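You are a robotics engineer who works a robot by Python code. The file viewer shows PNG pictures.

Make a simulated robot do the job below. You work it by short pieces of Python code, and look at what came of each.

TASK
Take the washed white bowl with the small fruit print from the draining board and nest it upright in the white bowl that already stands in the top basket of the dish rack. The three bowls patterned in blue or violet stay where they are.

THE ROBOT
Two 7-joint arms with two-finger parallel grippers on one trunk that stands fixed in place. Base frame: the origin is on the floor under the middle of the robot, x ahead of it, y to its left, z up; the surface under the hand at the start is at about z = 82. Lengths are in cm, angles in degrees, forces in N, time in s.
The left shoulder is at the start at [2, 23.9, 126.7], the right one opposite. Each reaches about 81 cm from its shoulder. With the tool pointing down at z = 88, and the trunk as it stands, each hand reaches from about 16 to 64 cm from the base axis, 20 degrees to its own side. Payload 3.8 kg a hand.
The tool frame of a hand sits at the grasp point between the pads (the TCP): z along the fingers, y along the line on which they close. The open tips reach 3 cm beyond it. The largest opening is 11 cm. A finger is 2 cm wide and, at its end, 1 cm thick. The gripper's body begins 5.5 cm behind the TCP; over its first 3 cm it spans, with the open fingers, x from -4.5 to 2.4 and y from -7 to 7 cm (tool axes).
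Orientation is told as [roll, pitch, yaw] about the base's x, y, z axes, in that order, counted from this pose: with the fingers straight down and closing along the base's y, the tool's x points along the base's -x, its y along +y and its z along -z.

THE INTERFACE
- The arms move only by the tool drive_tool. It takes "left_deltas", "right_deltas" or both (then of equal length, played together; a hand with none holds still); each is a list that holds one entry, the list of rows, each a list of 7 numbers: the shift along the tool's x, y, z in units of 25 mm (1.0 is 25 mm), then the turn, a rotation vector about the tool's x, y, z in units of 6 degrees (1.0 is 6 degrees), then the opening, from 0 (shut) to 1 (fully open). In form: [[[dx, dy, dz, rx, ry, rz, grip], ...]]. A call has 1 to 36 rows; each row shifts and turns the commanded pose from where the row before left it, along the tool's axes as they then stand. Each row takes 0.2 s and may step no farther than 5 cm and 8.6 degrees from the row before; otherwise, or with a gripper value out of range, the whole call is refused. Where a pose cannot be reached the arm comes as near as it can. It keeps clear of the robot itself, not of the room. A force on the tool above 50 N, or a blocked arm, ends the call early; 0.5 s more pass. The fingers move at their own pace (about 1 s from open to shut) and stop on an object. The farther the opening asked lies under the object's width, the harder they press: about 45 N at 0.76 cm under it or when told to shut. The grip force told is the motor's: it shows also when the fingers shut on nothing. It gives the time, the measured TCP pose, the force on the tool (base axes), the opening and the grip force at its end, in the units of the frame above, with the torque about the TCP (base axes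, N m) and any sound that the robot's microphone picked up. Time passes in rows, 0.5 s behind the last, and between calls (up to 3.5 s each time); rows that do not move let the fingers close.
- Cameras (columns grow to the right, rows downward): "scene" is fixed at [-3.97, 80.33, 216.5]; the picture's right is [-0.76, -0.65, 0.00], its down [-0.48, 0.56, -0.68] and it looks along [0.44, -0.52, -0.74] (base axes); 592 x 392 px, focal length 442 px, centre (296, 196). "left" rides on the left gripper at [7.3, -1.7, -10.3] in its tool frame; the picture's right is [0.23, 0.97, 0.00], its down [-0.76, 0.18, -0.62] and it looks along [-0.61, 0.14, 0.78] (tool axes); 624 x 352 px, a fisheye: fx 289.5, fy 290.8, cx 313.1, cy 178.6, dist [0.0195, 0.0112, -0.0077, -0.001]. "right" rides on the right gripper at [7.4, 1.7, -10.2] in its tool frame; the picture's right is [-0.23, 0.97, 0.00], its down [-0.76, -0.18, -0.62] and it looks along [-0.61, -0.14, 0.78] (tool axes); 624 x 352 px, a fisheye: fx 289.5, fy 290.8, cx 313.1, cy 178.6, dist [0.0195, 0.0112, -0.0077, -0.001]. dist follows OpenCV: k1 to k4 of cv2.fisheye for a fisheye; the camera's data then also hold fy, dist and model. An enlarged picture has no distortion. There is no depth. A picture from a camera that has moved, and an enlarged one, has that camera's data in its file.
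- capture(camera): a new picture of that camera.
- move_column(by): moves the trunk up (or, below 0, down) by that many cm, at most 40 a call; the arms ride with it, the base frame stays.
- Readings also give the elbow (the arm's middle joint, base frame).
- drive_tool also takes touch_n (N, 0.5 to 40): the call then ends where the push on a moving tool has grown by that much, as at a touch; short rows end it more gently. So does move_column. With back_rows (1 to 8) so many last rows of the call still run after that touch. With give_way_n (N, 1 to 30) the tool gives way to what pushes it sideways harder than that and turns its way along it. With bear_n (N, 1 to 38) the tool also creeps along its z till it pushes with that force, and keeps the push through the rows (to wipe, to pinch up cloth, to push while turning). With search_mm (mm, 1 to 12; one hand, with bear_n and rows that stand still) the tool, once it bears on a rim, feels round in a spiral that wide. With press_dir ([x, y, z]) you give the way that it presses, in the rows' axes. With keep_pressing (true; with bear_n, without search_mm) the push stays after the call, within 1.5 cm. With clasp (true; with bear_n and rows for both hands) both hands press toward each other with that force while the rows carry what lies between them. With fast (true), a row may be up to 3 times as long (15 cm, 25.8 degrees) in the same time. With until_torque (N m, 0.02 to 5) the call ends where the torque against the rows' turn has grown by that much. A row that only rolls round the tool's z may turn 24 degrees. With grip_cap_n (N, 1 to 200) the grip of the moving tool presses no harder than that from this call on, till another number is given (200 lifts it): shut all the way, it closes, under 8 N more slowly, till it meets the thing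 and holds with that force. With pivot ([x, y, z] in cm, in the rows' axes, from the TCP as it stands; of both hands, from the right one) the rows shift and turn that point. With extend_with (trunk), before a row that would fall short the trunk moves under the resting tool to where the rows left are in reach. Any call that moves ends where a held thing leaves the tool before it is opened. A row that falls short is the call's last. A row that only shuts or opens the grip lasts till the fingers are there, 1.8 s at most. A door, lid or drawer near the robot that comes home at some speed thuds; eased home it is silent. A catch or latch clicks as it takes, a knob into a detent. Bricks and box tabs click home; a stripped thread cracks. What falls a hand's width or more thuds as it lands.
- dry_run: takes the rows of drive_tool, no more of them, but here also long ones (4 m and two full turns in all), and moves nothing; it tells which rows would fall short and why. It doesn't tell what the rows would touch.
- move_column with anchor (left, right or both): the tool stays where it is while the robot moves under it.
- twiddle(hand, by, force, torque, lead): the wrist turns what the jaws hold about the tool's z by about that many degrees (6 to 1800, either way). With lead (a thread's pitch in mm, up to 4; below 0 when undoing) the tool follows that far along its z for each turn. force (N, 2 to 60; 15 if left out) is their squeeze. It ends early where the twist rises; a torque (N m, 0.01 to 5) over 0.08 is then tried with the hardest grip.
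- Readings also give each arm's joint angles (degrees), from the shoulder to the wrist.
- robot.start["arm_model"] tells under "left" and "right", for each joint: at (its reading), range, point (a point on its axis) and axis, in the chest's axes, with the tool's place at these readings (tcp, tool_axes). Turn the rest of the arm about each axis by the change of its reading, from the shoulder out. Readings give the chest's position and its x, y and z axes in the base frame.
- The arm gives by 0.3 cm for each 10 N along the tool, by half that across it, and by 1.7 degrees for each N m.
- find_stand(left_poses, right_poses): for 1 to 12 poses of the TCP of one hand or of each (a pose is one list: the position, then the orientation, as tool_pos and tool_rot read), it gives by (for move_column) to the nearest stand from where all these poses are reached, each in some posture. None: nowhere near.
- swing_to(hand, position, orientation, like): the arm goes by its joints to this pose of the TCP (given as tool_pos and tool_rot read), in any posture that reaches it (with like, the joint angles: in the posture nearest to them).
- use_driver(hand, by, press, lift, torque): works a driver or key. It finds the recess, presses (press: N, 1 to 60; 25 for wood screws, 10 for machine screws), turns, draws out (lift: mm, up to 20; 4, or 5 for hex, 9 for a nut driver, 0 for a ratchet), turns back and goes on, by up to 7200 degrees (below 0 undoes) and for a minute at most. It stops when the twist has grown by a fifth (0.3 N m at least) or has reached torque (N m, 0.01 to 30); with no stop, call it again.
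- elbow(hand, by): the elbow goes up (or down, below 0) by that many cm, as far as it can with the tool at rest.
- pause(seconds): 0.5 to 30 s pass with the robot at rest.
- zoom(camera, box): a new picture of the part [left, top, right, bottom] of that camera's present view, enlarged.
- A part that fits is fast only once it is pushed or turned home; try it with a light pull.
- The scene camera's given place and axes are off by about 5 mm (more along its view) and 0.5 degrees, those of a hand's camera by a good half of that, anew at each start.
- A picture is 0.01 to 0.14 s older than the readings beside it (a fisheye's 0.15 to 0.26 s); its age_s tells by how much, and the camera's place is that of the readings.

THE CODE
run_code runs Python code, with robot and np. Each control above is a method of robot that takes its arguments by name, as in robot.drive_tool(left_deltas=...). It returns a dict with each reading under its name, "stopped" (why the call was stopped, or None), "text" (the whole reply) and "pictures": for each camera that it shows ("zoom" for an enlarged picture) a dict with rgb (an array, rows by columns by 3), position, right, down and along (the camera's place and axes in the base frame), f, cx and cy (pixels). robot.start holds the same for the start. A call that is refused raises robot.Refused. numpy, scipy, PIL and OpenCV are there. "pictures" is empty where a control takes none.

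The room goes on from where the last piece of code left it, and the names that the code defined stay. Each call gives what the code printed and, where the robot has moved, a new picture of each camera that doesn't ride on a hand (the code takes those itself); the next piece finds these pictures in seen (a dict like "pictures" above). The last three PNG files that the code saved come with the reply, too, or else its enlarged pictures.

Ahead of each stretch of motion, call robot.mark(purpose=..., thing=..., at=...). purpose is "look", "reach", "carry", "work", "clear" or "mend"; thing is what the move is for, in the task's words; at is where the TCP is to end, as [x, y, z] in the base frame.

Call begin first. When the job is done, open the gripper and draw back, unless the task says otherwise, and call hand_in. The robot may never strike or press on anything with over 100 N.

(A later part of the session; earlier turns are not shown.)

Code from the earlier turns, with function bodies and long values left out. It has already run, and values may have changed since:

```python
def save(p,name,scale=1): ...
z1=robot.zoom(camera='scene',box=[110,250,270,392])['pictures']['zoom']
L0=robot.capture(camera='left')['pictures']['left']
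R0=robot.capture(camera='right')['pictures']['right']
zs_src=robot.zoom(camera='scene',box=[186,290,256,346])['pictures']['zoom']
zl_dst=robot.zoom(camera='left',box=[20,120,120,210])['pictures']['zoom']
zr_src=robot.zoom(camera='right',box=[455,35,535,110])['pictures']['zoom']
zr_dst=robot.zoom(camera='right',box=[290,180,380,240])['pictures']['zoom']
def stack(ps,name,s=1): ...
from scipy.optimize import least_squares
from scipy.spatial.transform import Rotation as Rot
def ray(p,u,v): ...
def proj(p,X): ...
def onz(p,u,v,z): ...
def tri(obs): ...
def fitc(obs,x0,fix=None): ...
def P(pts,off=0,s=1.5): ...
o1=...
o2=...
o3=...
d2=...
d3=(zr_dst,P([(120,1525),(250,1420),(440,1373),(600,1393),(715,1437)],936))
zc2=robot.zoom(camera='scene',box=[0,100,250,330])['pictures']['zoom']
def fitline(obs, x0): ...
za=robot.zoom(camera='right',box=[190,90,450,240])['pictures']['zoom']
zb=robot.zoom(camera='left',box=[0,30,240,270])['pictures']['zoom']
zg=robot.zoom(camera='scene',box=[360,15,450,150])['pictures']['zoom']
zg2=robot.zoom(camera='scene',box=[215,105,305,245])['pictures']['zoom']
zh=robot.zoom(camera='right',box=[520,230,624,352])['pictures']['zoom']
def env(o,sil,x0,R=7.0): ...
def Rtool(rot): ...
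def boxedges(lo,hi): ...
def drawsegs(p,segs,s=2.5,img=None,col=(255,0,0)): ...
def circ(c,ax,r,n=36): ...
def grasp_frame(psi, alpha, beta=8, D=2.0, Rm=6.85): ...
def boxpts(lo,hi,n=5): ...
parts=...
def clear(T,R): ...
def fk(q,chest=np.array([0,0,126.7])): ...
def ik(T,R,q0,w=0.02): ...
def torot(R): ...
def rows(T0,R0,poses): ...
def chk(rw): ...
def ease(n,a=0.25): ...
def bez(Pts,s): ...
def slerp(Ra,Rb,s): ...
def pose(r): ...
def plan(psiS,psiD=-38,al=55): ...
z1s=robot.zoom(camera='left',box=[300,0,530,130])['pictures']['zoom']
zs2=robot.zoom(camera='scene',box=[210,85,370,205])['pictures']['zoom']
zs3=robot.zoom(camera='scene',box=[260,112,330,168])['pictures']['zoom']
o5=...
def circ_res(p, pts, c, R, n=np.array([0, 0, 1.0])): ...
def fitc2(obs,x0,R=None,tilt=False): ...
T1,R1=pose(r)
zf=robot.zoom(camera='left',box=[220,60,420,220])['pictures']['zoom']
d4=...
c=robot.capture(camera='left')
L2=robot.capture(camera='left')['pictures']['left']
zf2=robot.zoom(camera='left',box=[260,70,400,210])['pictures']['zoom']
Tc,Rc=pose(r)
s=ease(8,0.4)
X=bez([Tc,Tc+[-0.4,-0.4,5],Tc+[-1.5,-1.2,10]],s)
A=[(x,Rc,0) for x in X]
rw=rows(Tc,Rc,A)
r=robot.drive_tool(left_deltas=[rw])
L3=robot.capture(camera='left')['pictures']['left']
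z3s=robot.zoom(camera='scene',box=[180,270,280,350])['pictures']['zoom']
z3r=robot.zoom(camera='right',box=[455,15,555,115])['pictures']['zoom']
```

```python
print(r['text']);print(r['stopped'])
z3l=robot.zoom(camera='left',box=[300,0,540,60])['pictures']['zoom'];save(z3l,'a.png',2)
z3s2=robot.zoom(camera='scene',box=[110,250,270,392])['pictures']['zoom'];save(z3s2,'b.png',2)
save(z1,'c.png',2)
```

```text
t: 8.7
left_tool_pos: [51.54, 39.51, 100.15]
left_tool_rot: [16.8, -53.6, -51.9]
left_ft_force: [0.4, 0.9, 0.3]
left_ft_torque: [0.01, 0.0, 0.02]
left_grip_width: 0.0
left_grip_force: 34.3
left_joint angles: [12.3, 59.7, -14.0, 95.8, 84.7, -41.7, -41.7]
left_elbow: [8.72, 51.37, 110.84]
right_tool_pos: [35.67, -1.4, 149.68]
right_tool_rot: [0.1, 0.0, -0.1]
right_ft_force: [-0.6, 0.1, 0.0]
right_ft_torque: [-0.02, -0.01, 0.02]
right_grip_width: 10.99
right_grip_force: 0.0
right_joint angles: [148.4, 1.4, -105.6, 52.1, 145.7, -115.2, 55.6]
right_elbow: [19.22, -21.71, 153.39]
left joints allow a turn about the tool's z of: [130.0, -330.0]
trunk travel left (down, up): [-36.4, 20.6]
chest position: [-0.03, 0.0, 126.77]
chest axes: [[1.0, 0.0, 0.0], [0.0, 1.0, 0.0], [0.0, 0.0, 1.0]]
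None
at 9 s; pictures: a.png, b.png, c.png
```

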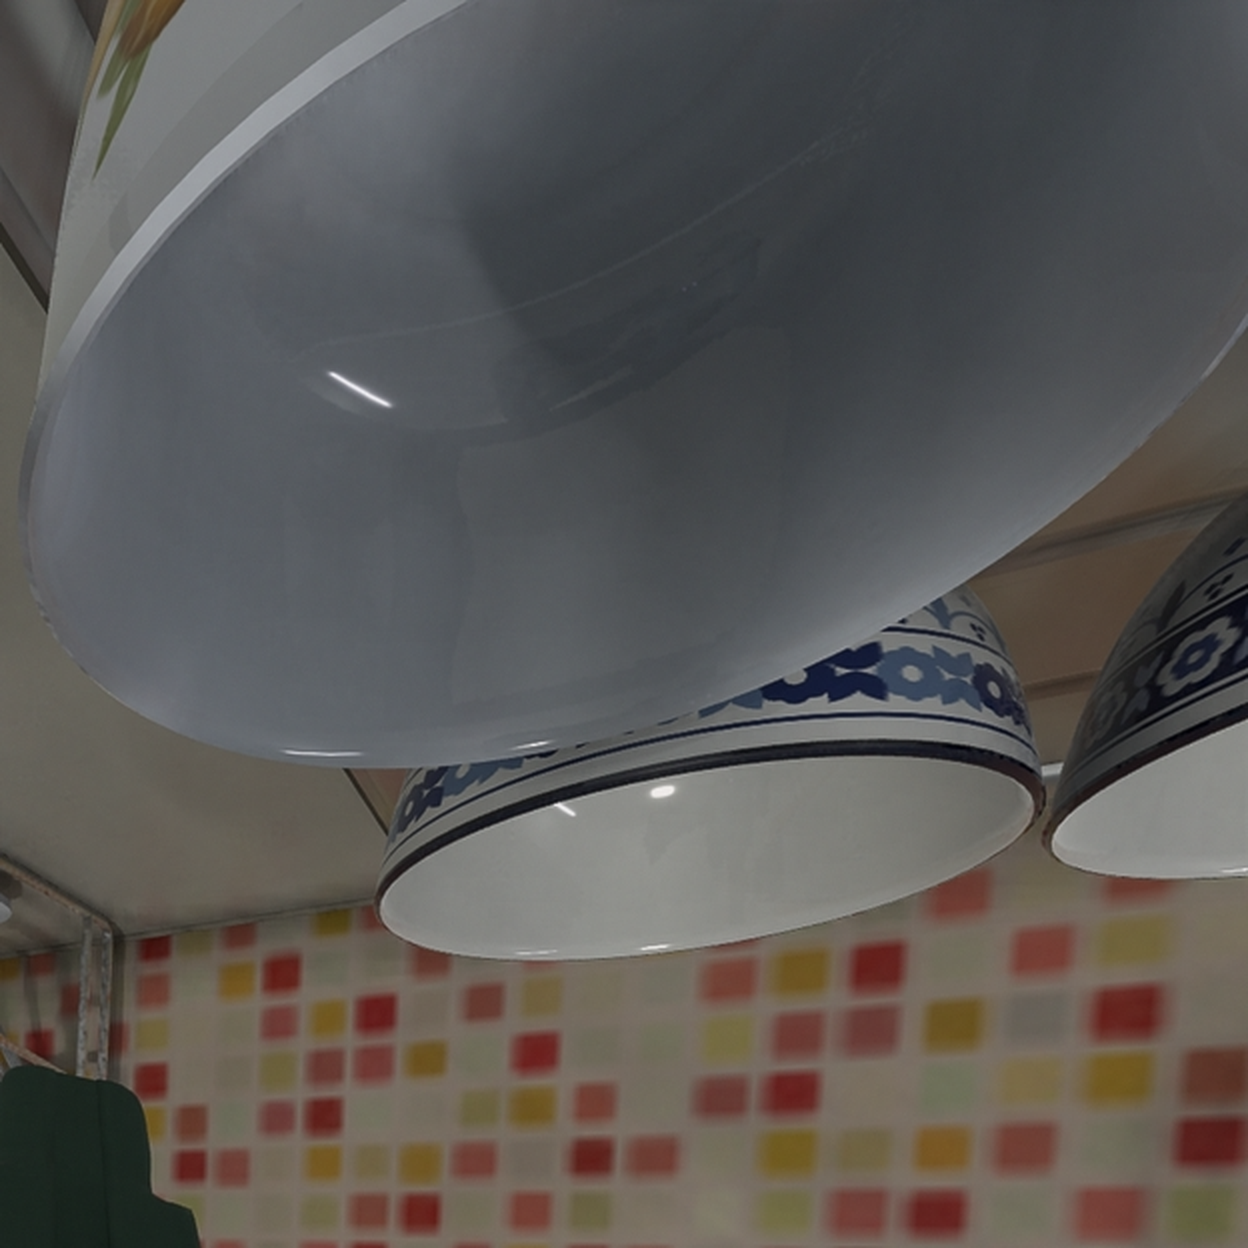

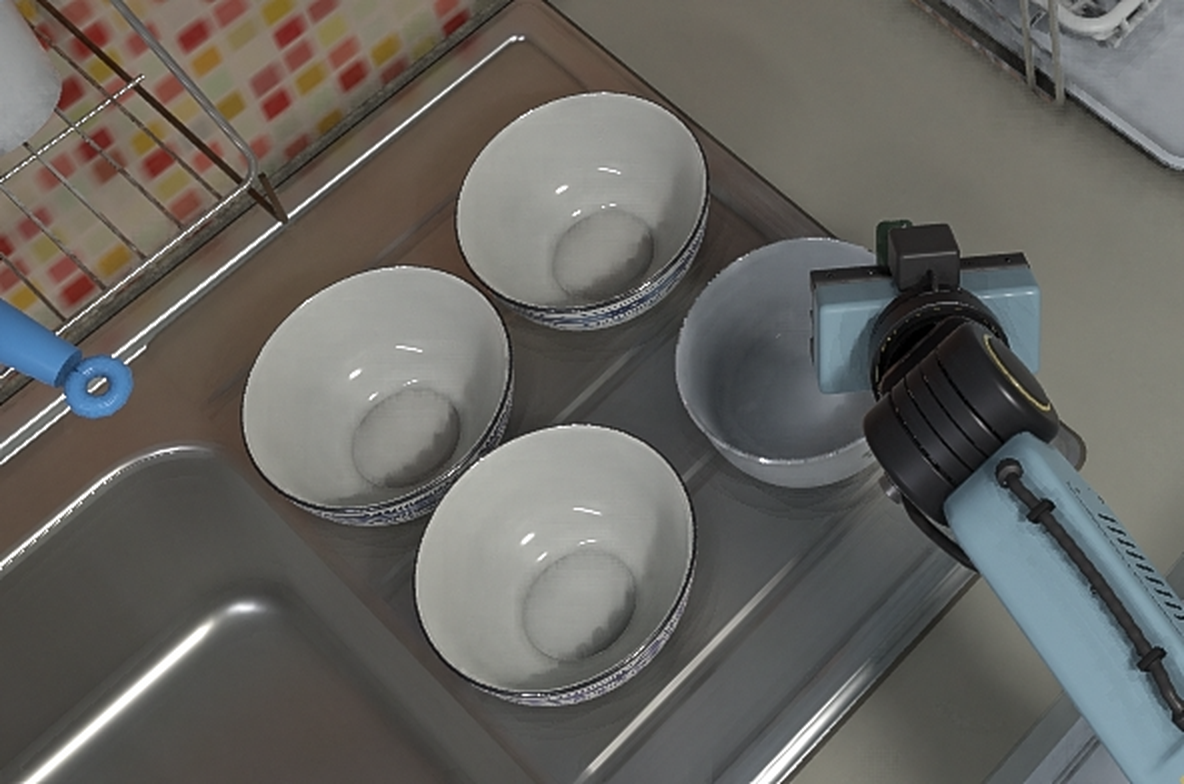

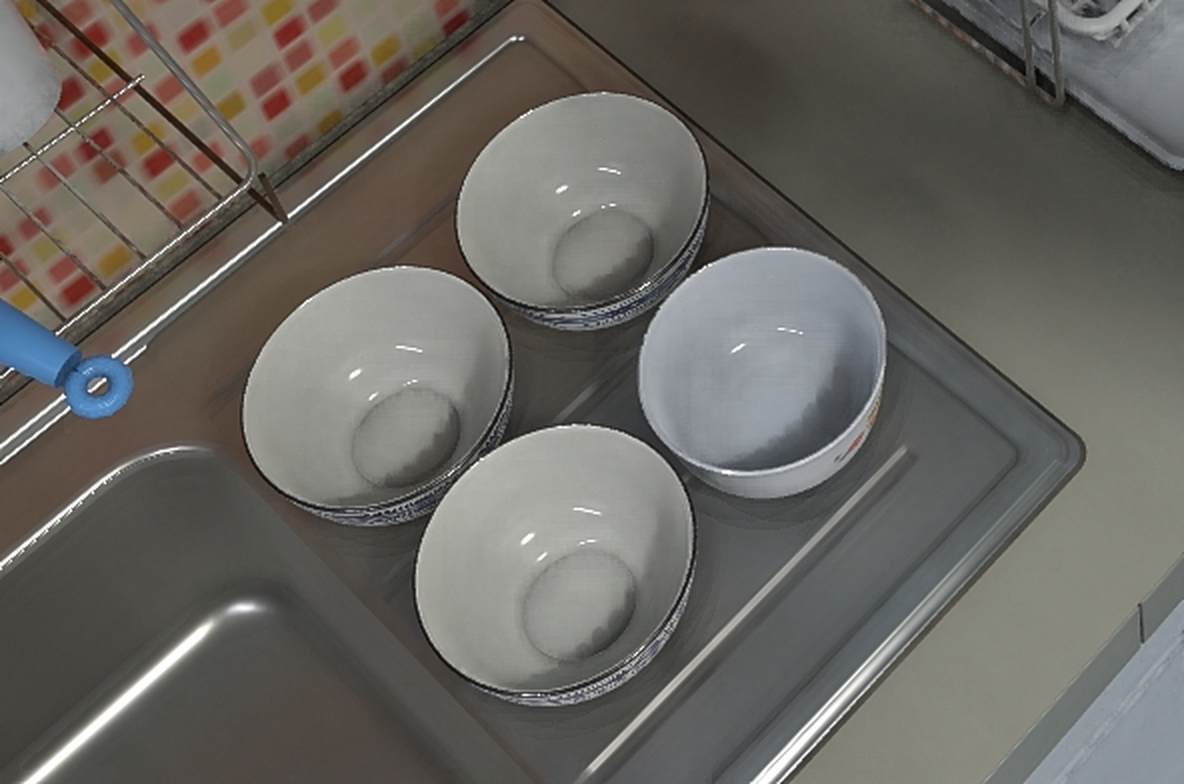

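```python
def adj(p,e,Rt=None):
    # e: 3 transl (cm), 3 rot (deg), in the camera's own axes
    B=np.c_[p['right'],p['down'],p['along']];q=dict(p)
    B2=B@Rot.from_rotvec(np.radians(e[3:])).as_matrix()
    q['position']=p['position']+B@e[:3];q['right'],q['down'],q['along']=B2.T;return q
n1=(z3l,P([(20,490),(45,385),(150,220),(300,75),(400,12),(45,620),(170,725),(400,768),(600,738),(800,667),(1000,552),(1200,385)],0,2))
n2=(z3s,P([(348,450),(375,350),(450,270),(590,226),(690,245),(400,562),(520,627),(620,617)],0,2))
n3=(z3r,P([(300,434),(370,443),(220,465),(140,545),(107,640),(130,705),(195,730),(300,695),(380,615)],0,1.5))
TL,RL=pose(robot.start);TR=np.array(robot.start['right_tool_pos']);RR=Rtool(robot.start['right_tool_rot'])
ptobs={'corner':[('R',za,125/2,815/2),('L',zb,57/2,803/2),('S',zs2,1294/2.5,300/2.5)],
 'hook':[('R',za,236/2,685/2),('L',zb,197/2,769/2),('S',zs2,1265/2.5,457/2.5)],
 'fruit':[('R',zr_dst,422/1.5,(1263-936)/1.5),('L',zl_dst,522/1.5,(1272-936)/1.5),('S',zs3,742/2,577/2)],
 'flower':[('L',z1s,340/2,400/2),('S',zs_src,622/1.5,420/1.5),('R',zr_src,375/1.5,317/1.5)],
 'sink':[('R',zr_src,60/1.5,80/1.5),('L',zb,968/2,697/2),('S',z1,542,226)]}
known=[('S',zg,(546/2.5,922/2.5),TR+RR@[1,6.6,3]),('S',zg,(733/2.5,755/2.5),TR+RR@[1,-5.5,3]),('S',zg2,(640/2.5,930/2.5),TL+RL@[1,6.6,3]),
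 ('L',zf,(346/2,433/2),T1+R1@[1.05,-2.2,3.0]),('L',zf,(863/2,549/2),T1+R1@[1.05,2.2,3.0])]
cabobs=[('L',zb,P([(0,1130),(420,1177)],0,2)),('L',L0,P([(1090,626),(1240,599)],0,2)),('R',zh,P([(385,95),(936,38)])),('R',R0,P([(20,1303),(180,1328)],704,2)),('S',zs2,P([(0,690),(500,345),(990,0)],0,2.5)),('S',zc2,P([(340,472)],0,2))]
def unpack(x):
    return {'S':x[0:6],'L':x[6:12],'R':x[12:18]},x[18:21],x[21:24],x[24:27],x[27],x[28:30]
up=np.array([0,0,1.])
def res(x,show=False):
    E,c0,cd,c1,Rb,cab=unpack(x);out={}
    out['prior']=list(x[0:3]/[0.4,0.4,0.8])+list(x[3:6]/0.4)+list(x[6:9]/0.25)+list(x[9:12]/0.25)+list(x[12:15]/0.25)+list(x[15:18]/0.25)
    for nm,lst,c in (('src',[('S',o1),('L',o2),('R',o3),('L',o5)],c0),('dst',[('S',d4),('L',d2),('R',d3)],cd),('new',[('L',n1),('S',n2),('R',n3)],c1)):
        out[nm]=sum([list(np.array(circ_res(adj(o[0],E[k]),o[1],c,Rb))/0.15) for k,o in lst],[])
    out['same z']=[(c0[2]-c1[2])/0.1]
    for nm,lst in ptobs.items():
        ob=[(adj(p,E[k]),u,v) for k,p,u,v in lst];X,_=tri(ob)
        out[nm]=sum([list(np.cross(X-p['position'],ray(p,u,v))/0.15) for p,u,v in ob],[])
        if show: print(nm,X.round(2))
    out['known']=[]
    for k,p,uv,X in known:
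        p=adj(p,E[k]);out['known']+=list(np.cross(X-p['position'],ray(p,*uv))/0.12)
    out['cab']=[]
    for k,p,pts in cabobs:
        p=adj(p,E[k])
        for u,v in pts:
            n=np.cross(ray(p,u,v),[0,1,0]);n/=np.linalg.norm(n);out['cab'].append((np.array([cab[0],0,cab[1]])-p['position'])@n/0.2)
    if show:
        for k,v in out.items(): print(k,np.sqrt(np.mean(np.square(v))).round(2),np.round(v,1) if k in('cab','known') else '')
    return np.concatenate([np.array(v,float) for v in out.values()])
x0=np.r_[np.zeros(18),57.9,45.5,89.6,71,-5.5,122.8,56.8,43.6,89.6,7.08,62,144.5]
sol=least_squares(res,x0,loss='soft_l1',max_nfev=30);res(sol.x,True)
E,c0,cd,c1,Rb,cab=unpack(sol.x);np.set_printoptions(suppress=True,precision=2);print(E,c0,cd,c1,Rb,cab)
```

```text
corner [ 59.93 -26.59 121.96]
hook [ 57.58 -21.77 117.46]
fruit [ 65.31  -4.58 119.  ]
flower [51.57 44.95 86.7 ]
sink [42.77 35.52 81.93]
prior 0.63 
src 0.7 
dst 0.49 
new 0.5 
same z 2.91 
corner 0.67 
hook 0.14 
fruit 0.13 
flower 0.15 
sink 0.82 
known 0.39 [-0.3 -0.  -0.2  0.3  0.1  0.1 -0.7 -0.8 -0.   0.2  0.4 -0.6  0.1  0.1
  0.6]
cab 1.03 [ 0.2 -0.2  0.9 -1.7  0.4 -0.3 -1.   2.7 -0.   0.4 -0.1 -0.4]
{'S': array([-0.31,  0.37, -0.7 ,  0.37, -0.27,  0.29]), 'L': array([-0.06,  0.18,  0.23,  0.01,  0.24, -0.13]), 'R': array([ 0.06,  0.03,  0.05,  0.07,  0.08, -0.13])} [58.11 45.59 89.58] [ 71.67  -5.44 122.66] [56.87 43.76 89.87] 7.067650290782038 [ 63.1 144.2]
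at 9 s; pictures: none, as the robot has not moved
```

```python
def A_(k,o): return (adj(o[0],E[k]),o[1])
print('new',fitc2([A_('L',n1),A_('S',n2),A_('R',n3)],[57,43.7,89.7,7.07],R=7.07,tilt=True))
print('newL',fitc2([A_('L',n1)],[57,43.7,89.7,7.07],R=7.07,tilt=True))
print('old',fitc2([A_('L',o2),A_('S',o1),A_('R',o3),A_('L',o5)],[58,45.7,89.7,7.07],R=7.07,tilt=True))
print('dst',fitc2([A_('L',d2),A_('S',d4),A_('R',d3)],[71,-5,122.7,7.07],R=7.07,tilt=True))
Cd=np.array([71.6,-5.45,122.65]);CAB=(62.5,144.0);RAIL=(59.4,122.1)
parts['motor']=boxpts([-4.5,-1.8,-9.8],[-2,1.8,-5.5]);parts['body']=boxpts([-2.4,-5.6,-9.8],[2.4,5.6,-5.5],9)
parts['cam']=np.array([[7.9,-1.85,-11.1,2.2],[5.5,-1.3,-11.8,1.2],[8.5,-1.9,-13.8,0.8]])
def clear(T,R):
    o={}
    for k,q in parts.items():
        X=T+q[:,:3]@R.T
        cb=np.hypot(np.maximum(CAB[0]-X[:,0],0),np.maximum(CAB[1]-X[:,2],0))-q[:,3]
        rail=np.hypot(X[:,0]-RAIL[0],np.maximum(X[:,2]-RAIL[1],0))-0.7-q[:,3]
        o[k]=(cb.min(),rail.min())
    kr=min(o,key=lambda k:o[k][1]); kc=min(o,key=lambda k:o[k][0])
    return kc,round(float(o[kc][0]),1),kr,round(float(o[kr][1]),1)
def Ry(a): return Rot.from_euler('y',a,degrees=True).as_matrix()
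for al in (20,25,30,35):
  for psi in (-35,-45,-55,-65):
    off,R=grasp_frame(psi,al,beta=11,D=4.2)
    Tl=Cd+[0,0,4.3]+off; Q=Ry(-18); Th=Cd+[-2,0,9.5]+Q@off
    W=Tl+R@[0,0,-19]
    print(al,psi,'low',clear(Tl,R),'high',clear(Th,Q@R),'W',W.round(1),np.linalg.norm(W-[2,23.9,126.7]).round(1))
```

```text
new (array([56.86, 43.77, 89.89,  7.07, -0.  ,  0.01]), np.float64(0.059))
newL (array([56.88, 43.79, 89.9 ,  7.07, -0.  ,  0.01]), np.float64(0.035))
old (array([58.13, 45.61, 89.57,  7.07, -0.01,  0.  ]), np.float64(0.089))
dst (array([ 71.62,  -5.38, 122.72,   7.07,   0.01,  -0.  ]), np.float64(0.058))
20 -35 low ('wrist', -2.8, 'fing', 5.7) high ('flange', 3.1, 'fing', 6.8) W [ 60.3  -9.7 143.5] 69.4
20 -45 low ('wrist', -2.2, 'fing', 4.6) high ('body', 3.4, 'fing', 5.8) W [ 59.8  -7.7 143.5] 68.0
20 -55 low ('wrist', -2.0, 'fing', 3.7) high ('body', 3.4, 'fing', 4.8) W [ 59.6  -5.6 143.5] 66.8
20 -65 low ('wrist', -2.2, 'fing', 3.0) high ('body', 3.4, 'fing', 4.1) W [ 59.7  -3.5 143.5] 66.1
25 -35 low ('wrist', -1.4, 'fing', 5.7) high ('body', 3.7, 'fing', 6.9) W [ 59.1  -8.7 142.8] 67.8
25 -45 low ('wrist', -1.1, 'fing', 4.6) high ('body', 3.7, 'fing', 5.8) W [ 58.8  -6.5 142.8] 66.4
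25 -55 low ('wrist', -1.1, 'fing', 3.8) high ('body', 3.7, 'fing', 5.0) W [ 58.8  -4.3 142.8] 65.4
25 -65 low ('wrist', -1.5, 'fing', 3.1) high ('body', 3.7, 'fing', 4.2) W [ 59.2  -2.1 142.8] 64.8
30 -35 low ('wrist', -0.1, 'body', 5.6) high ('motor', 4.1, 'fing', 6.9) W [ 58.   -7.8 142. ] 66.2
30 -45 low ('wrist', 0.1, 'fing', 4.6) high ('body', 4.1, 'fing', 5.9) W [ 57.8  -5.4 142. ] 64.9
30 -55 low ('wrist', -0.1, 'fing', 3.8) high ('body', 4.1, 'fing', 5.0) W [ 58.1  -3.  142. ] 64.0
30 -65 low ('wrist', -0.7, 'fing', 3.1) high ('body', 4.0, 'fing', 4.3) W [ 58.7  -0.7 142. ] 63.7
35 -35 low ('wrist', 1.2, 'body', 5.1) high ('body', 4.6, 'body', 6.7) W [ 57.   -6.8 141.1] 64.6
35 -45 low ('wrist', 1.2, 'fing', 4.6) high ('body', 4.6, 'fing', 6.0) W [ 57.   -4.3 141.1] 63.5
35 -55 low ('wrist', 0.8, 'fing', 3.8) high ('body', 4.5, 'fing', 5.1) W [ 57.4  -1.8 141.1] 62.8
35 -65 low ('wrist', 0.1, 'fing', 3.2) high ('body', 4.4, 'fing', 4.4) W [ 58.3   0.6 141.1] 62.6
at 9 s; pictures: none, as the robot has not moved
```

```python
Cs=np.array([56.87,43.78,89.85]);AL=30;DD=4.1;BETA=10.5
def clear2(T,R,q):
    # drum of the wrist as a true cylinder
    _,_,pts,axs=fk(q);ax=axs[5];W=T+R@[0,0,-19]
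    X=np.array([a for s in (-3.8,0,3.8) for a,b in circ(W+s*ax,ax,3.4)]+[W+5.2*ax,W-5.2*ax])
    return round(float(np.hypot(np.maximum(CAB[0]-X[:,0],0),np.maximum(CAB[1]-X[:,2],0)).min()),1)
qd=np.array([85,-4,-58,56,47,-61,13.])
for psi in (-55,-62,-70):
  for gam in (4,6,8,10):
    off,R=grasp_frame(psi,AL,beta=BETA,D=DD)
    Q=Ry(-gam);off=Q@off;R=Q@R
    tip=min((off+R@[1,y,3])[2] for y in (-0.3,-1.5))
    Tl=Cd+[0,0,0.2-tip]+off;W=Tl+R@[0,0,-19]
    q,e=ik(Tl,R,qd)
    print(psi,gam,'centre up',round(0.2-tip,1),clear(Tl,R),'drum',clear2(Tl,R,q),'W',W.round(1),np.linalg.norm(W-[2,23.9,126.7]).round(1),q.round(0),round(e,2))
Tc,Rc=pose(r)
for psiS in (-38,-50):
    off,Rg=grasp_frame(psiS,AL,beta=BETA,D=DD);Tg=Cs+off
    way=[(Tg,Rg,0.3),(Tg+[-2,0,20],Rg,0)]
    o,R=grasp_frame(-62,AL,beta=BETA,D=DD)
    for c,g in (([52,35,131],10),([58,14,133],18),([69.6,-5.4,132],18),([71.6,-5.45,127.6],7)):
        way.append((np.array(c)+Ry(-g)@o,Ry(-g)@R,0))
    print(robot.dry_run(left_deltas=[rows(Tc,Rc,way)])['text'])
    q=np.array(r['left_joint angles'])
    for T,R,g in way:
        q,e=ik(T,R,q);print(T.round(1),q.round(0),round(e,2),fk(q)[2][3].round(0))
```

```text
-55 4 centre up 4.9 ('wrist', 0.8, 'fing', 4.0) drum 1.1 W [ 57.1  -2.9 141.8] 63.1 [101. -21. -50.  11.  58. -71. -28.] 0.6
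-55 6 centre up 5.1 ('wrist', 1.4, 'fing', 4.0) drum 1.6 W [ 56.6  -2.9 141.5] 62.6 [101. -21. -50.  11.  57. -70. -28.] 0.23
-55 8 centre up 5.3 ('wrist', 2.0, 'fing', 4.1) drum 2.1 W [ 56.1  -2.9 141.1] 62.1 [ 99. -18. -53.  20.  57. -71. -24.] 0.01
-55 10 centre up 5.5 ('wrist', 2.5, 'fing', 4.1) drum 2.6 W [ 55.7  -2.9 140.7] 61.6 [ 96. -15. -56.  28.  56. -71. -20.] 0.0
-62 4 centre up 4.9 ('wrist', 0.4, 'fing', 3.6) drum 0.8 W [ 57.5  -1.3 141.8] 62.8 [101. -20. -48.  11.  60. -73. -36.] 0.38
-62 6 centre up 5.1 ('wrist', 1.0, 'fing', 3.6) drum 1.3 W [ 57.   -1.3 141.6] 62.3 [100. -19. -49.  14.  60. -72. -35.] 0.03
-62 8 centre up 5.3 ('wrist', 1.6, 'fing', 3.7) drum 1.7 W [ 56.6  -1.3 141.2] 61.8 [ 97. -15. -53.  25.  60. -73. -30.] 0.0
-62 10 centre up 5.5 ('wrist', 2.1, 'fing', 3.7) drum 2.1 W [ 56.1  -1.3 140.9] 61.3 [ 95. -12. -54.  31.  59. -72. -27.] 0.0
-70 4 centre up 5.0 ('wrist', -0.2, 'fing', 3.1) drum 0.3 W [ 58.2   0.5 141.9] 62.8 [101. -18. -46.  11.  63. -75. -46.] 0.35
-70 6 centre up 5.2 ('wrist', 0.3, 'fing', 3.2) drum 0.8 W [ 57.7   0.5 141.7] 62.3 [100. -17. -47.  16.  63. -75. -44.] 0.02
-70 8 centre up 5.4 ('wrist', 0.9, 'fing', 3.3) drum 1.1 W [ 57.3   0.5 141.4] 61.8 [ 96. -13. -51.  26.  63. -75. -40.] 0.01
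-70 10 centre up 5.6 ('wrist', 1.4, 'fing', 3.4) drum 1.5 W [ 56.8   0.5 141.1] 61.3 [ 95. -11. -52.  31.  63. -74. -37.] 0.0
every row is in reach
[52.6 38.8 88.9] [ 25.  49. -29.  84.  57. -57. -28.] 0.0 [ 14.  47. 107.]
[ 50.6  38.8 108.9] [ 38.  60. -23. 103.  68. -80. -17.] 0.0 [ 15.  51. 115.]
[ 46.3  32.2 129. ] [  65.   56.  -21.  108.   85. -100.  -27.] 0.0 [ 20.  50. 121.]
[ 52.6  11.2 130.2] [ 77.  27. -40. 104.  60. -96. -11.] 0.0 [ 31.  37. 122.]
[ 64.2  -8.2 129.2] [ 91.  -7. -51.  51.  49. -76. -20.] 0.0 [ 34.  18. 129.]
[ 65.8  -8.3 125.9] [ 97. -16. -47.  22.  55. -74. -32.] 0.0 [ 32.  13. 132.]
every row is in reach
[51.6 39.8 88.9] [ 26.  51. -30.  80.  69. -57. -47.] 0.0 [ 14.  48. 109.]
[ 49.6  39.8 108.9] [ 38.  64. -24.  99.  78. -78. -32.] 0.0 [ 14.  52. 116.]
[ 46.3  32.2 129. ] [ 66.  58. -24. 108.  86. -98. -27.] 0.0 [ 20.  51. 122.]
[ 52.6  11.2 130.2] [ 78.  29. -42. 104.  62. -95. -10.] 0.0 [ 31.  38. 123.]
[ 64.2  -8.2 129.2] [ 91.  -6. -53.  51.  50. -75. -19.] 0.0 [ 34.  18. 129.]
[ 65.8  -8.3 125.9] [ 97. -16. -48.  22.  57. -74. -32.] 0.0 [ 32.  13. 132.]
at 9 s; pictures: scene
```

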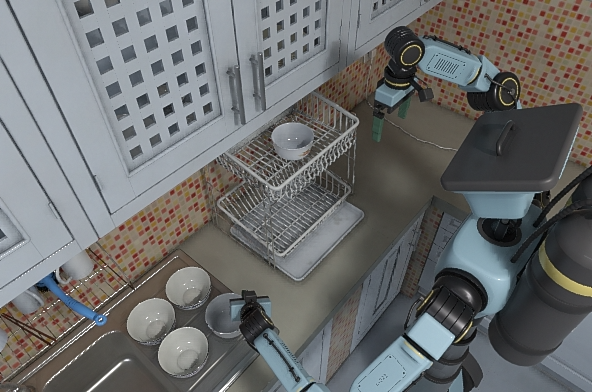

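```python
AL=34;DD=4.1;PSI=-48
off,Rg=grasp_frame(PSI,AL,beta=BETA,D=DD);Tg=Cs+off
s=ease(12,0.35);X=bez([Tc,Tg-7*Rg[:,2]+[0,0,1.5],Tg-3*Rg[:,2],Tg],s)
A=[(x,q,0.3) for x,q in zip(X,slerp(Rc,Rg,np.minimum(1,ease(12,0.25)*1.45)))]+[(Tg,Rg,0.0)]
rw=rows(Tc,Rc,A);print(chk(rw),Tg,torot(Rg))
for x,q,g in A:
    print(x.round(1),[ (round(float(np.hypot(*(x+q@[1,y,3]-Cs)[:2])),1),round(float((x+q@[1,y,3])[2]-Cs[2]),1)) for y in (-1.65,1.65)])
robot.mark(purpose='mend',thing='white bowl with the small fruit print',at=[float(v) for v in Tg])
r=robot.drive_tool(left_deltas=[rw+[[0,0,0,0,0,0,0]]]);print(r['text'][:330])
L4=robot.capture(camera='left')['pictures']['left'];save(L4,'a.png',2)
z4s=robot.zoom(camera='scene',box=[180,270,280,350])['pictures']['zoom'];save(z4s,'b.png',2)
```

```text
(13, np.float64(1.38), np.float64(3.14)) [51.8  39.61 88.83] [ 12.6  -33.36 -55.01]
[ 51.4  39.6 100. ] [(7.9, 7.3), (4.6, 7.9)]
[51.  39.9 99.4] [(7.9, 6.7), (4.6, 7.2)]
[50.5 40.3 98.5] [(8.0, 5.6), (4.8, 6.2)]
[50.1 40.6 97.2] [(8.1, 4.3), (5.0, 4.9)]
[49.9 40.8 95.9] [(8.3, 2.9), (5.1, 3.5)]
[49.9 40.8 94.5] [(8.3, 1.5), (5.2, 2.1)]
[50.1 40.7 93.2] [(8.3, 0.1), (5.1, 0.7)]
[50.4 40.5 91.8] [(8.1, -1.3), (4.9, -0.7)]
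[50.9 40.2 90.6] [(7.9, -2.5), (4.7, -1.9)]
[51.3 39.9 89.7] [(7.8, -3.5), (4.5, -2.9)]
[51.7 39.7 89. ] [(7.7, -4.1), (4.4, -3.5)]
[51.8 39.6 88.8] [(7.6, -4.3), (4.4, -3.7)]
[51.8 39.6 88.8] [(7.6, -4.3), (4.4, -3.7)]
t: 12.3
left_tool_pos: [51.71, 39.61, 88.83]
left_tool_rot: [12.3, -33.5, -54.8]
left_ft_force: [0.0, -1.1, -0.5]
left_mean force: [-0.14, -0.58, -0.16]
left_ft_torque: [-0.1, 0.07, 0.01]
left_grip_width: 0.66
left_grip_force: 45.4
left_joint angles: [23.9, 51.2, -28.4, 80.4, 72.1, -53.6, -47.8]
left_elbow: [13.04, 48.16, 108.14
at 12 s; pictures: scene, a.png, b.png
```

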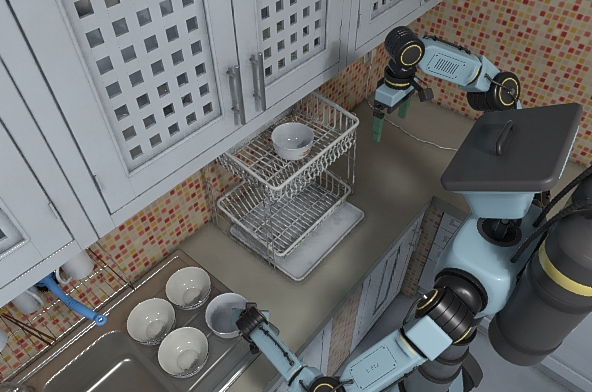

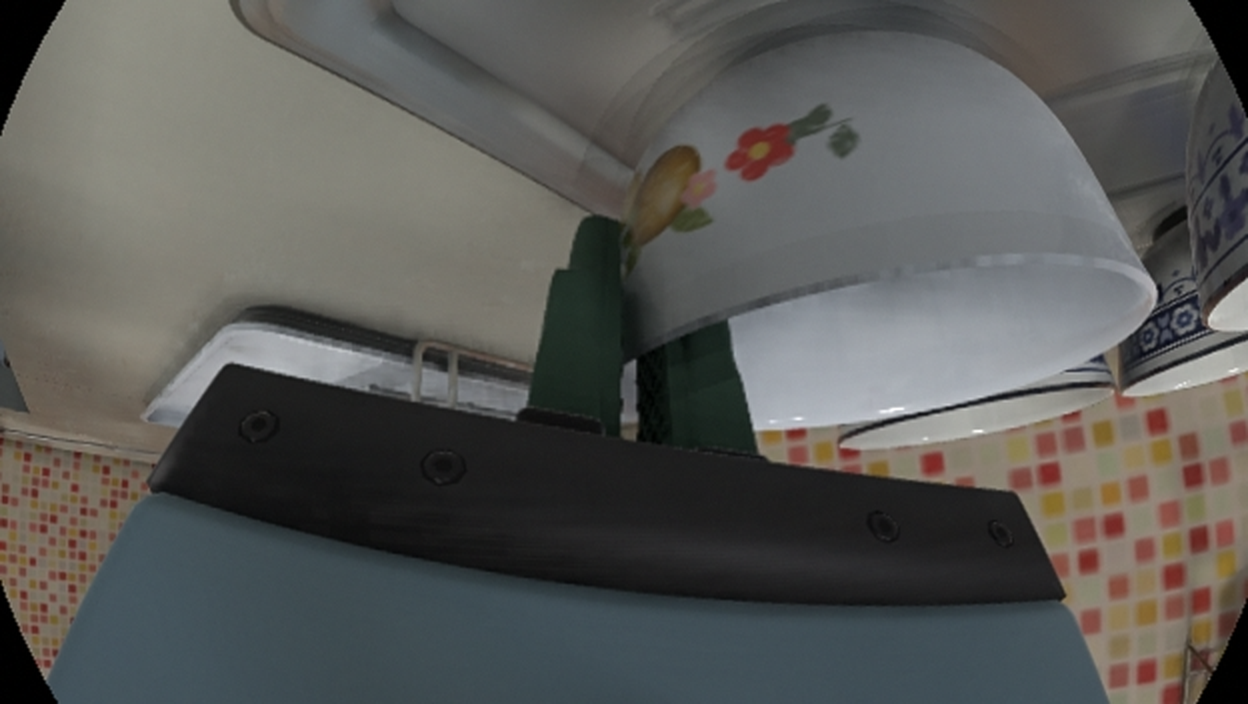

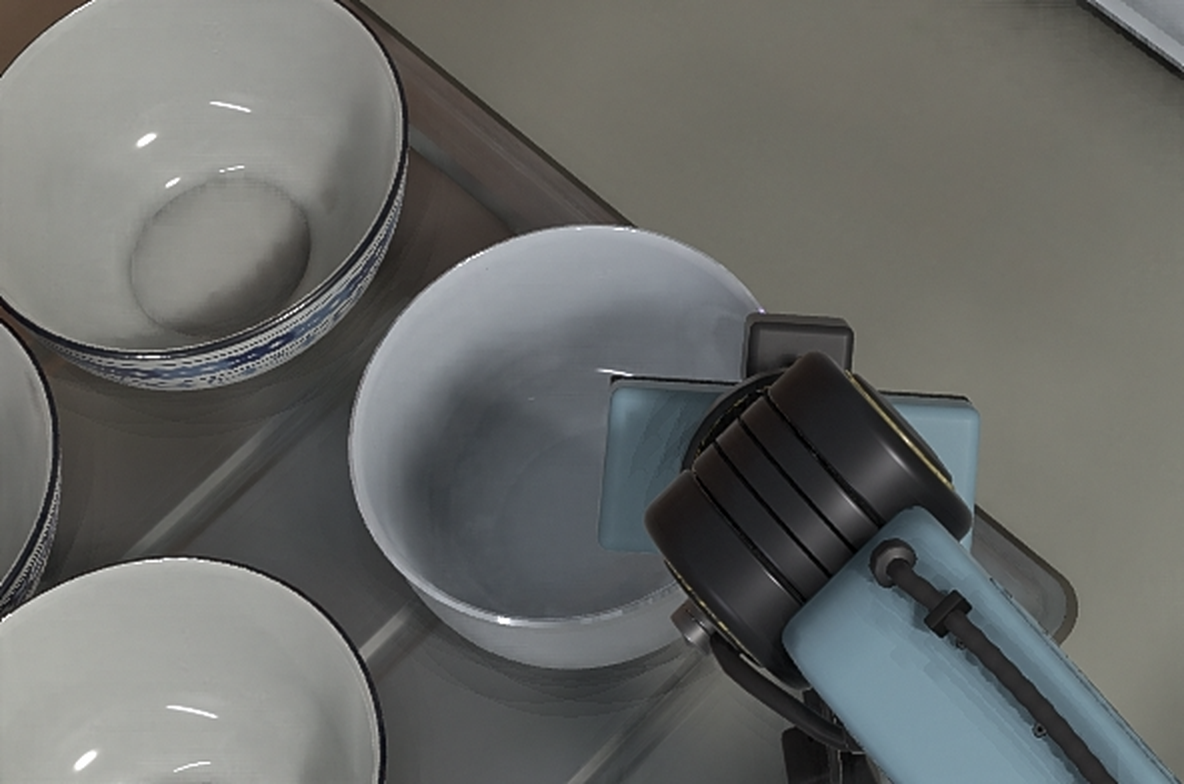

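```python
Tc,Rc=pose(r)
s=ease(7,0.4);X=bez([Tc,Tc+[0,0,3.5]],s)
rw=rows(Tc,Rc,[(x,Rc,0) for x in X])+[[0]*7]*2
robot.mark(purpose='carry',thing='white bowl with the small fruit print',at=[66.0,-9.3,125.8])
r=robot.drive_tool(left_deltas=[rw]);print(r['text'][:330],r['stopped'])
L5=robot.capture(camera='left')['pictures']['left'];save(L5,'a.png',2)
z5s=robot.zoom(camera='scene',box=[180,270,280,350])['pictures']['zoom'];save(z5s,'b.png',2)
z5r=robot.zoom(camera='right',box=[455,15,555,115])['pictures']['zoom'];save(z5r,'c.png',1.5)
```

```text
t: 14.2
left_tool_pos: [51.81, 39.41, 92.33]
left_tool_rot: [12.8, -33.6, -55.0]
left_ft_force: [0.2, 0.4, -2.9]
left_mean force: [-0.15, -0.59, -2.84]
left_ft_torque: [-0.11, 0.14, -0.02]
left_grip_width: 0.66
left_grip_force: 44.3
left_joint angles: [24.7, 54.0, -27.3, 85.6, 71.9, -56.5, -43.6]
left_elbow: [12.63, 49.07, 109.7 None
at 14 s; pictures: scene, a.png, b.png, c.png
```

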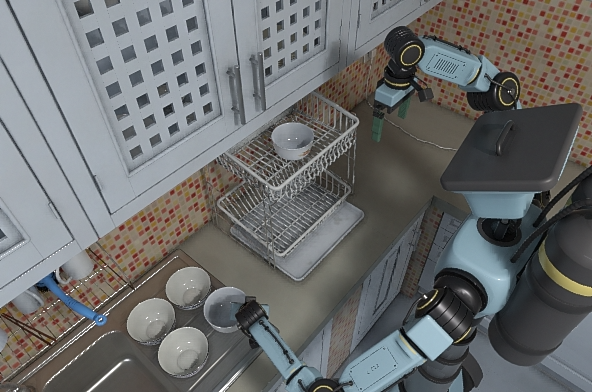

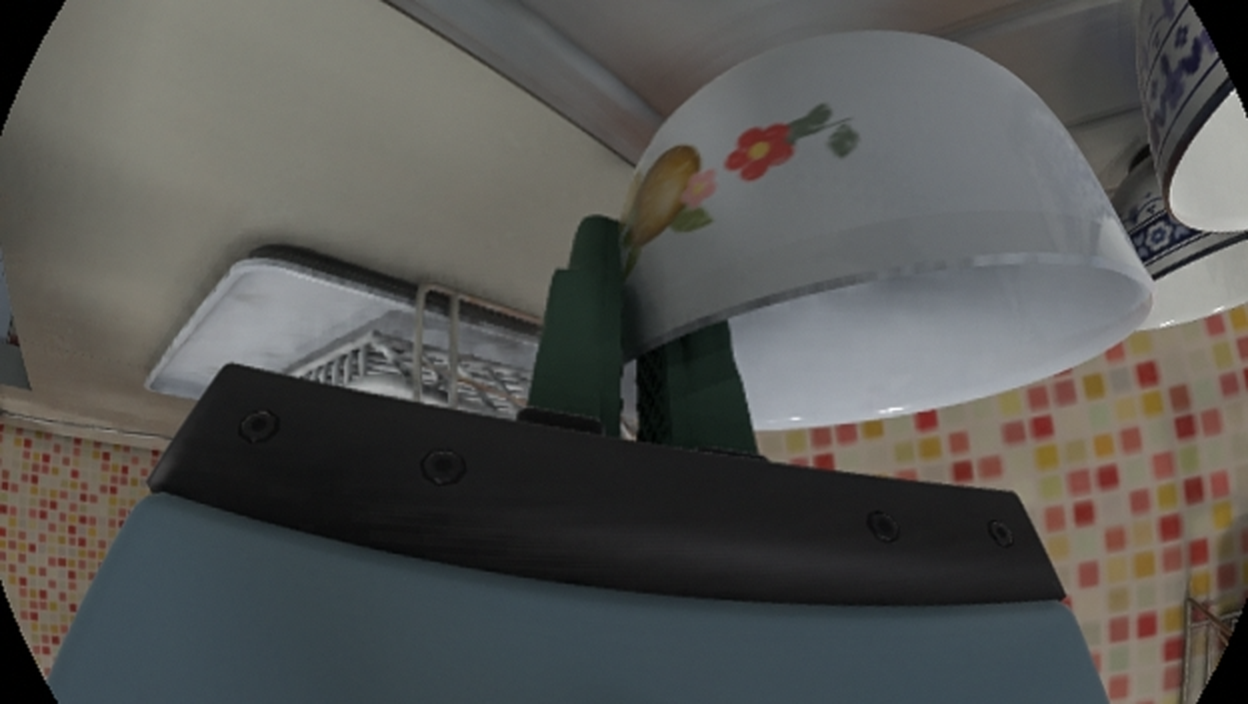

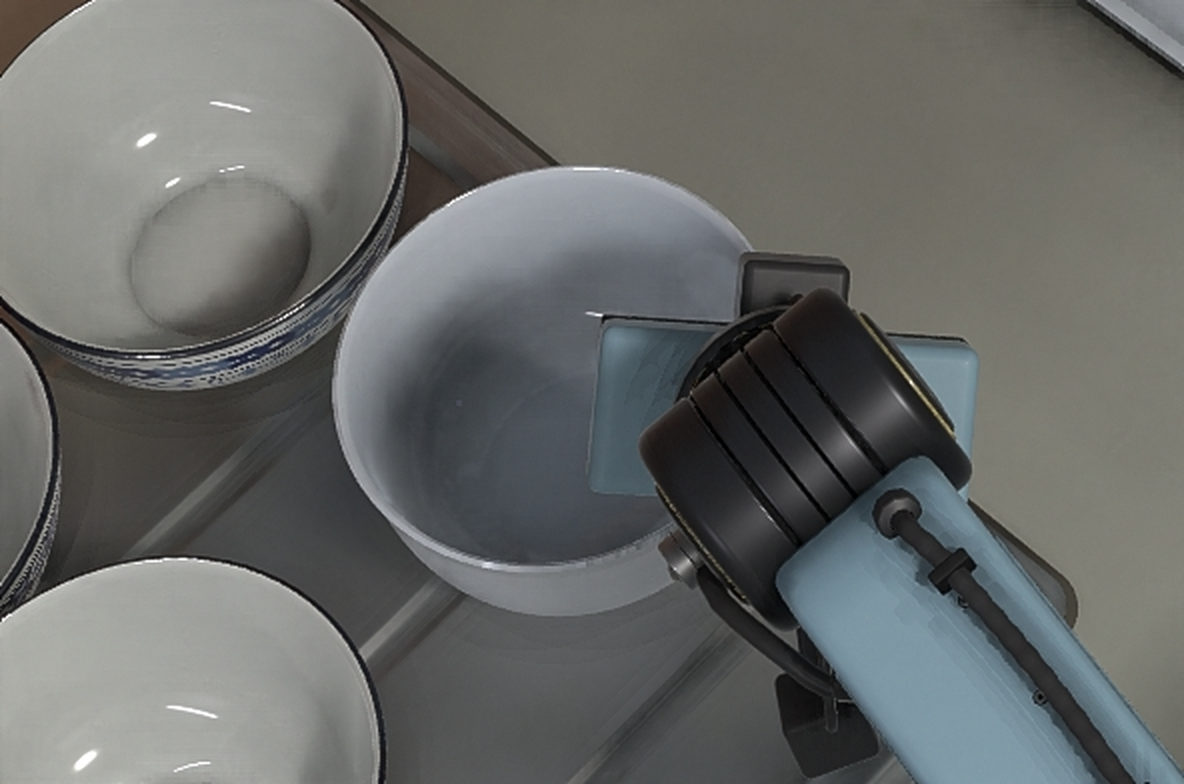

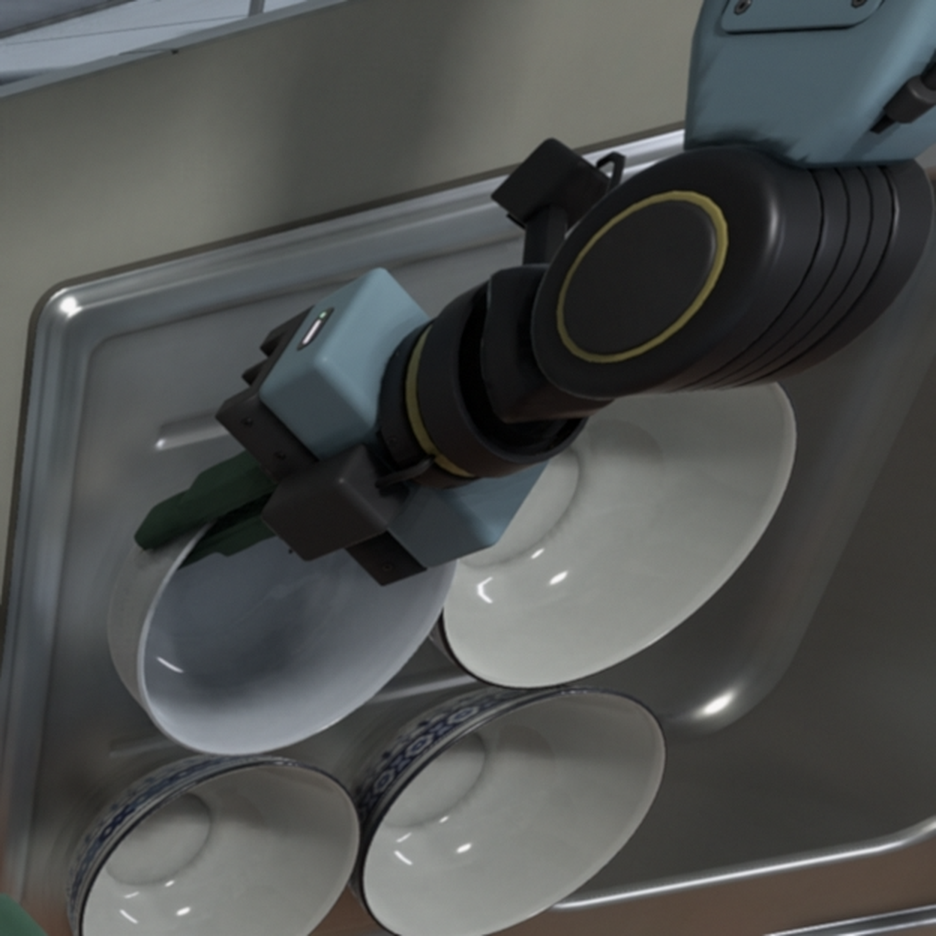

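```python
Tc,Rc=pose(r)
h1=(L5,P([(630,355),(700,319),(800,284),(900,264),(1000,255),(1100,257),(1145,275),(1153,300),(1130,335),(1050,374),(950,404),(850,422),(770,431)],0,2))
h2=(z5s,P([(333,385),(360,290),(440,205),(580,166),(690,192),(745,243),(385,505),(500,568),(610,562)],0,2))
h3=(z5r,P([(205,530),(160,580),(137,655),(165,728),(230,754),(330,722),(420,640),(455,570)],0,1.5))
f,sd=fitc2([A_('L',h1),A_('S',h2),A_('R',h3)],[57,43.6,93.3,7.07],R=7.07,tilt=True);print(f,f[4:]*57.3,sd)
f1,sd=fitc2([A_('L',h1)],[57,43.6,93.3,7.07],R=7.07,tilt=True);print(f1,f1[4:]*57.3,sd)
nb=np.array([f[4],f[5],1]);nb/=np.linalg.norm(nb)
cT=Rc.T@(f[:3]-Tc);nT=Rc.T@nb;print(cT,nT)
def Rz(a): return Rot.from_euler('z',a,degrees=True).as_matrix()
ax=np.cross(nb,up);Rlev=Rot.from_rotvec(ax).as_matrix()@Rc   # hand orientation with the bowl level, heading PSI
def hand(c,psi,gam):
    R=Ry(-gam)@Rz(psi-PSI)@Rlev;return np.array(c)-R@cT,R
for psi in (-42,-48,-55,-62):
  for gam in (2,4,6):
    T,R=hand(Cd,psi,gam);tip=min((T+R@[1,y,3])[2] for y in (-0.3,-1.5))
    dz=Cd[2]+0.2-tip;T=T+[0,0,dz];W=T+R@[0,0,-19];q,e=ik(T,R,qd)
    print(psi,gam,'up',round(dz,1),clear(T,R),'drum',clear2(T,R,q),W.round(1),[np.linalg.norm(W-[2,23.9,z]).round(1) for z in (126.7,137)],q.round(0),round(e,2))
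```

```text
[56.87 43.66 93.25  7.07 -0.02  0.01] [-0.92  0.57] 0.095
[56.85 43.66 93.24  7.07 -0.02  0.01] [-1.03  0.69] 0.029
[-0.03  6.66  0.39] [-0.54  0.18 -0.82]
-42 2 up 4.5 ('wrist', 1.2, 'fing', 5.1) drum 1.4 [ 56.9  -5.3 141.4] [np.float64(63.9), np.float64(62.3)] [101. -23. -54.  11.  56. -68. -12.] 1.2
-42 4 up 4.7 ('wrist', 1.8, 'body', 5.0) drum 1.9 [ 56.4  -5.3 141. ] [np.float64(63.4), np.float64(61.9)] [101. -23. -58.  11.  58. -66. -12.] 0.82
-42 6 up 4.8 ('wrist', 2.4, 'body', 4.7) drum 2.5 [ 55.9  -5.3 140.7] [np.float64(62.9), np.float64(61.4)] [101. -23. -60.  11.  59. -65. -11.] 0.45
-48 2 up 4.5 ('wrist', 1.1, 'fing', 4.5) drum 1.3 [ 56.9  -3.9 141.4] [np.float64(63.3), np.float64(61.7)] [101. -22. -50.  11.  56. -69. -20.] 0.76
-48 4 up 4.7 ('wrist', 1.7, 'fing', 4.5) drum 1.9 [ 56.5  -3.9 141.1] [np.float64(62.8), np.float64(61.3)] [101. -22. -51.  11.  56. -68. -20.] 0.38
-48 6 up 4.9 ('wrist', 2.3, 'fing', 4.6) drum 2.4 [ 56.   -3.9 140.7] [np.float64(62.3), np.float64(60.8)] [100. -21. -53.  14.  56. -67. -18.] 0.02
-55 2 up 4.6 ('wrist', 0.8, 'fing', 4.0) drum 1.2 [ 57.2  -2.1 141.5] [np.float64(62.8), np.float64(61.2)] [101. -21. -48.  11.  59. -70. -29.] 0.41
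-55 4 up 4.8 ('wrist', 1.4, 'fing', 4.0) drum 1.7 [ 56.8  -2.1 141.2] [np.float64(62.3), np.float64(60.8)] [100. -20. -50.  13.  59. -70. -28.] 0.04
-55 6 up 4.9 ('wrist', 2.0, 'fing', 4.0) drum 2.1 [ 56.3  -2.1 140.8] [np.float64(61.8), np.float64(60.3)] [ 97. -16. -53.  25.  58. -71. -22.] 0.0
-62 2 up 4.6 ('wrist', 0.4, 'fing', 3.5) drum 0.9 [ 57.7  -0.5 141.5] [np.float64(62.6), np.float64(61.0)] [101. -19. -46.  11.  62. -72. -37.] 0.25
-62 4 up 4.8 ('wrist', 0.9, 'fing', 3.6) drum 1.3 [ 57.3  -0.5 141.2] [np.float64(62.1), np.float64(60.5)] [ 98. -16. -49.  20.  62. -73. -33.] 0.01
-62 6 up 5.0 ('wrist', 1.5, 'fing', 3.6) drum 1.7 [ 56.8  -0.5 140.9] [np.float64(61.6), np.float64(60.1)] [ 96. -13. -52.  28.  61. -73. -30.] 0.0
at 14 s; pictures: none, as the robot has not moved
```

```python
robot.mark(purpose='carry',thing='white bowl with the small fruit print',at=[66.0,-9.3,125.8])
r=robot.move_column(by=12);print(r['text'],r['stopped'])
L6=robot.capture(camera='left')['pictures']['left'];R6=robot.capture(camera='right')['pictures']['right'];stack([L6,R6],'a.png',2)
Tc,Rc=pose(r);cc=Tc+Rc@cT
bw=np.array([[rr*np.cos(t),rr*np.sin(t),-d] for rr,d in ((7.1,0),(6.6,3),(6.1,5),(5.5,6),(4.5,7),(3.8,8)) for t in np.linspace(0,6.283,24,endpoint=False)])
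def bowlpts(T,R): return T+R@cT+bw@(R@Rlev.T).T
def bowlclear(T,R):
    X=bowlpts(T,R)
    return round(float(np.sqrt(np.maximum(57-X[:,0],0)**2+np.maximum(X[:,1]-18.5,0)**2+np.maximum(X[:,2]-123,0)**2).min()),1)
H=np.array([69.8,-5.2,133.0])
n=26;s=ease(n,0.3)
Cc=bez([cc,cc+[-1,0,22],[54,36,137],[58,8,134],H],s)
way=[]
for c,k in zip(Cc,s):
    u=np.clip((k-0.2)/0.7,0,1);u=u*u*(3-2*u)
    T,R=hand(c,PSI+(-52-PSI)*k,17*u)
    if k<0.1: R=slerp(Rc,R,[k/0.1])[0];T=c-R@cT
    way.append((T,R,0))
for (T,R,g),c in zip(way,Cc): print(c.round(1),clear(T,R),bowlclear(T,R))
rw=rows(Tc,Rc,way);print(chk(rw))
Tf,Rf=hand(Cd+[0,0,4.8],-52,5)
print(robot.dry_run(left_deltas=[rows(Tc,Rc,way+[(Tf,Rf,0)])])['text'])
```

```text
t: 16.2
left_tool_pos: [51.74, 39.48, 104.14]
left_tool_rot: [12.8, -33.5, -55.0]
left_ft_force: [0.0, -0.1, -2.9]
left_ft_torque: [-0.13, 0.12, -0.02]
left_grip_width: 0.63
left_grip_force: 45.0
left_joint angles: [25.0, 54.3, -28.3, 85.5, 72.3, -55.9, -43.5]
left_elbow: [12.88, 49.15, 121.65]
right_tool_pos: [35.66, -1.36, 161.68]
right_tool_rot: [0.1, 0.0, -0.1]
right_ft_force: [0.2, 0.4, -0.1]
right_ft_torque: [0.0, -0.02, -0.04]
right_grip_width: 10.99
right_grip_force: 0.1
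right_joint angles: [148.2, 1.4, -105.3, 52.3, 145.4, -115.1, 55.8]
right_elbow: [19.95, -21.68, 165.58]
trunk travel left (down, up): [-48.4, 8.6]
chest position: [0.09, 0.11, 138.69]
chest axes: [[1.0, 0.0, -0.0003], [0.0, 1.0, -0.0003], [0.0003, 0.0003, 1.0]] None
[ 56.8  43.7 105.4] ('wrist', 26.3, 'fing', 2.7) 18.1
[ 56.7  43.7 106.4] ('wrist', 25.5, 'fing', 2.8) 18.1
[ 56.6  43.7 108.1] ('wrist', 24.3, 'fing', 2.8) 18.1
[ 56.5  43.5 110.3] ('wrist', 22.7, 'fing', 3.0) 17.9
[ 56.4  43.2 113. ] ('wrist', 21.0, 'fing', 3.2) 17.7
[ 56.2  42.7 116. ] ('wrist', 19.3, 'fing', 3.3) 17.1
[ 56.   41.8 119.2] ('wrist', 17.9, 'fing', 3.5) 16.2
[ 55.9  40.3 122.4] ('body', 16.5, 'fing', 3.7) 14.8
[ 55.8  38.4 125.2] ('body', 14.7, 'fing', 3.8) 13.1
[ 55.9  36.  127.6] ('body', 13.4, 'fing', 4.7) 11.1
[ 56.1  33.1 129.6] ('body', 12.4, 'fing', 5.7) 8.7
[ 56.4  30.1 131.1] ('body', 11.5, 'fing', 6.4) 6.3
[ 56.9  26.8 132.1] ('body', 10.7, 'fing', 6.9) 4.2
[ 57.5  23.5 132.9] ('body', 10.0, 'fing', 7.2) 2.3
[ 58.3  20.2 133.4] ('body', 9.3, 'fing', 7.3) 2.0
[ 59.1  16.9 133.7] ('body', 8.6, 'fing', 7.1) 2.1
[ 60.1  13.6 133.9] ('body', 7.9, 'fing', 6.7) 2.2
[ 61.2  10.3 133.9] ('body', 7.2, 'fing', 6.0) 2.2
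[ 62.5   7.1 133.8] ('body', 6.5, 'fing', 5.3) 2.1
[ 63.8   4.1 133.7] ('body', 5.7, 'fing', 4.7) 1.9
[ 65.3   1.3 133.5] ('body', 4.9, 'fing', 4.5) 1.7
[ 66.6  -1.  133.3] ('body', 4.1, 'fing', 4.6) 1.6
[ 67.9  -2.8 133.2] ('body', 3.4, 'fing', 5.1) 1.4
[ 68.9  -4.2 133.1] ('body', 3.2, 'fing', 5.6) 1.3
[ 69.6  -4.9 133. ] ('body', 3.2, 'fing', 6.0) 1.3
[ 69.8  -5.2 133. ] ('body', 3.2, 'fing', 6.2) 1.2
(26, np.float64(3.44), np.float64(1.79))
every row is in reach
at 16 s; pictures: scene, a.png
```

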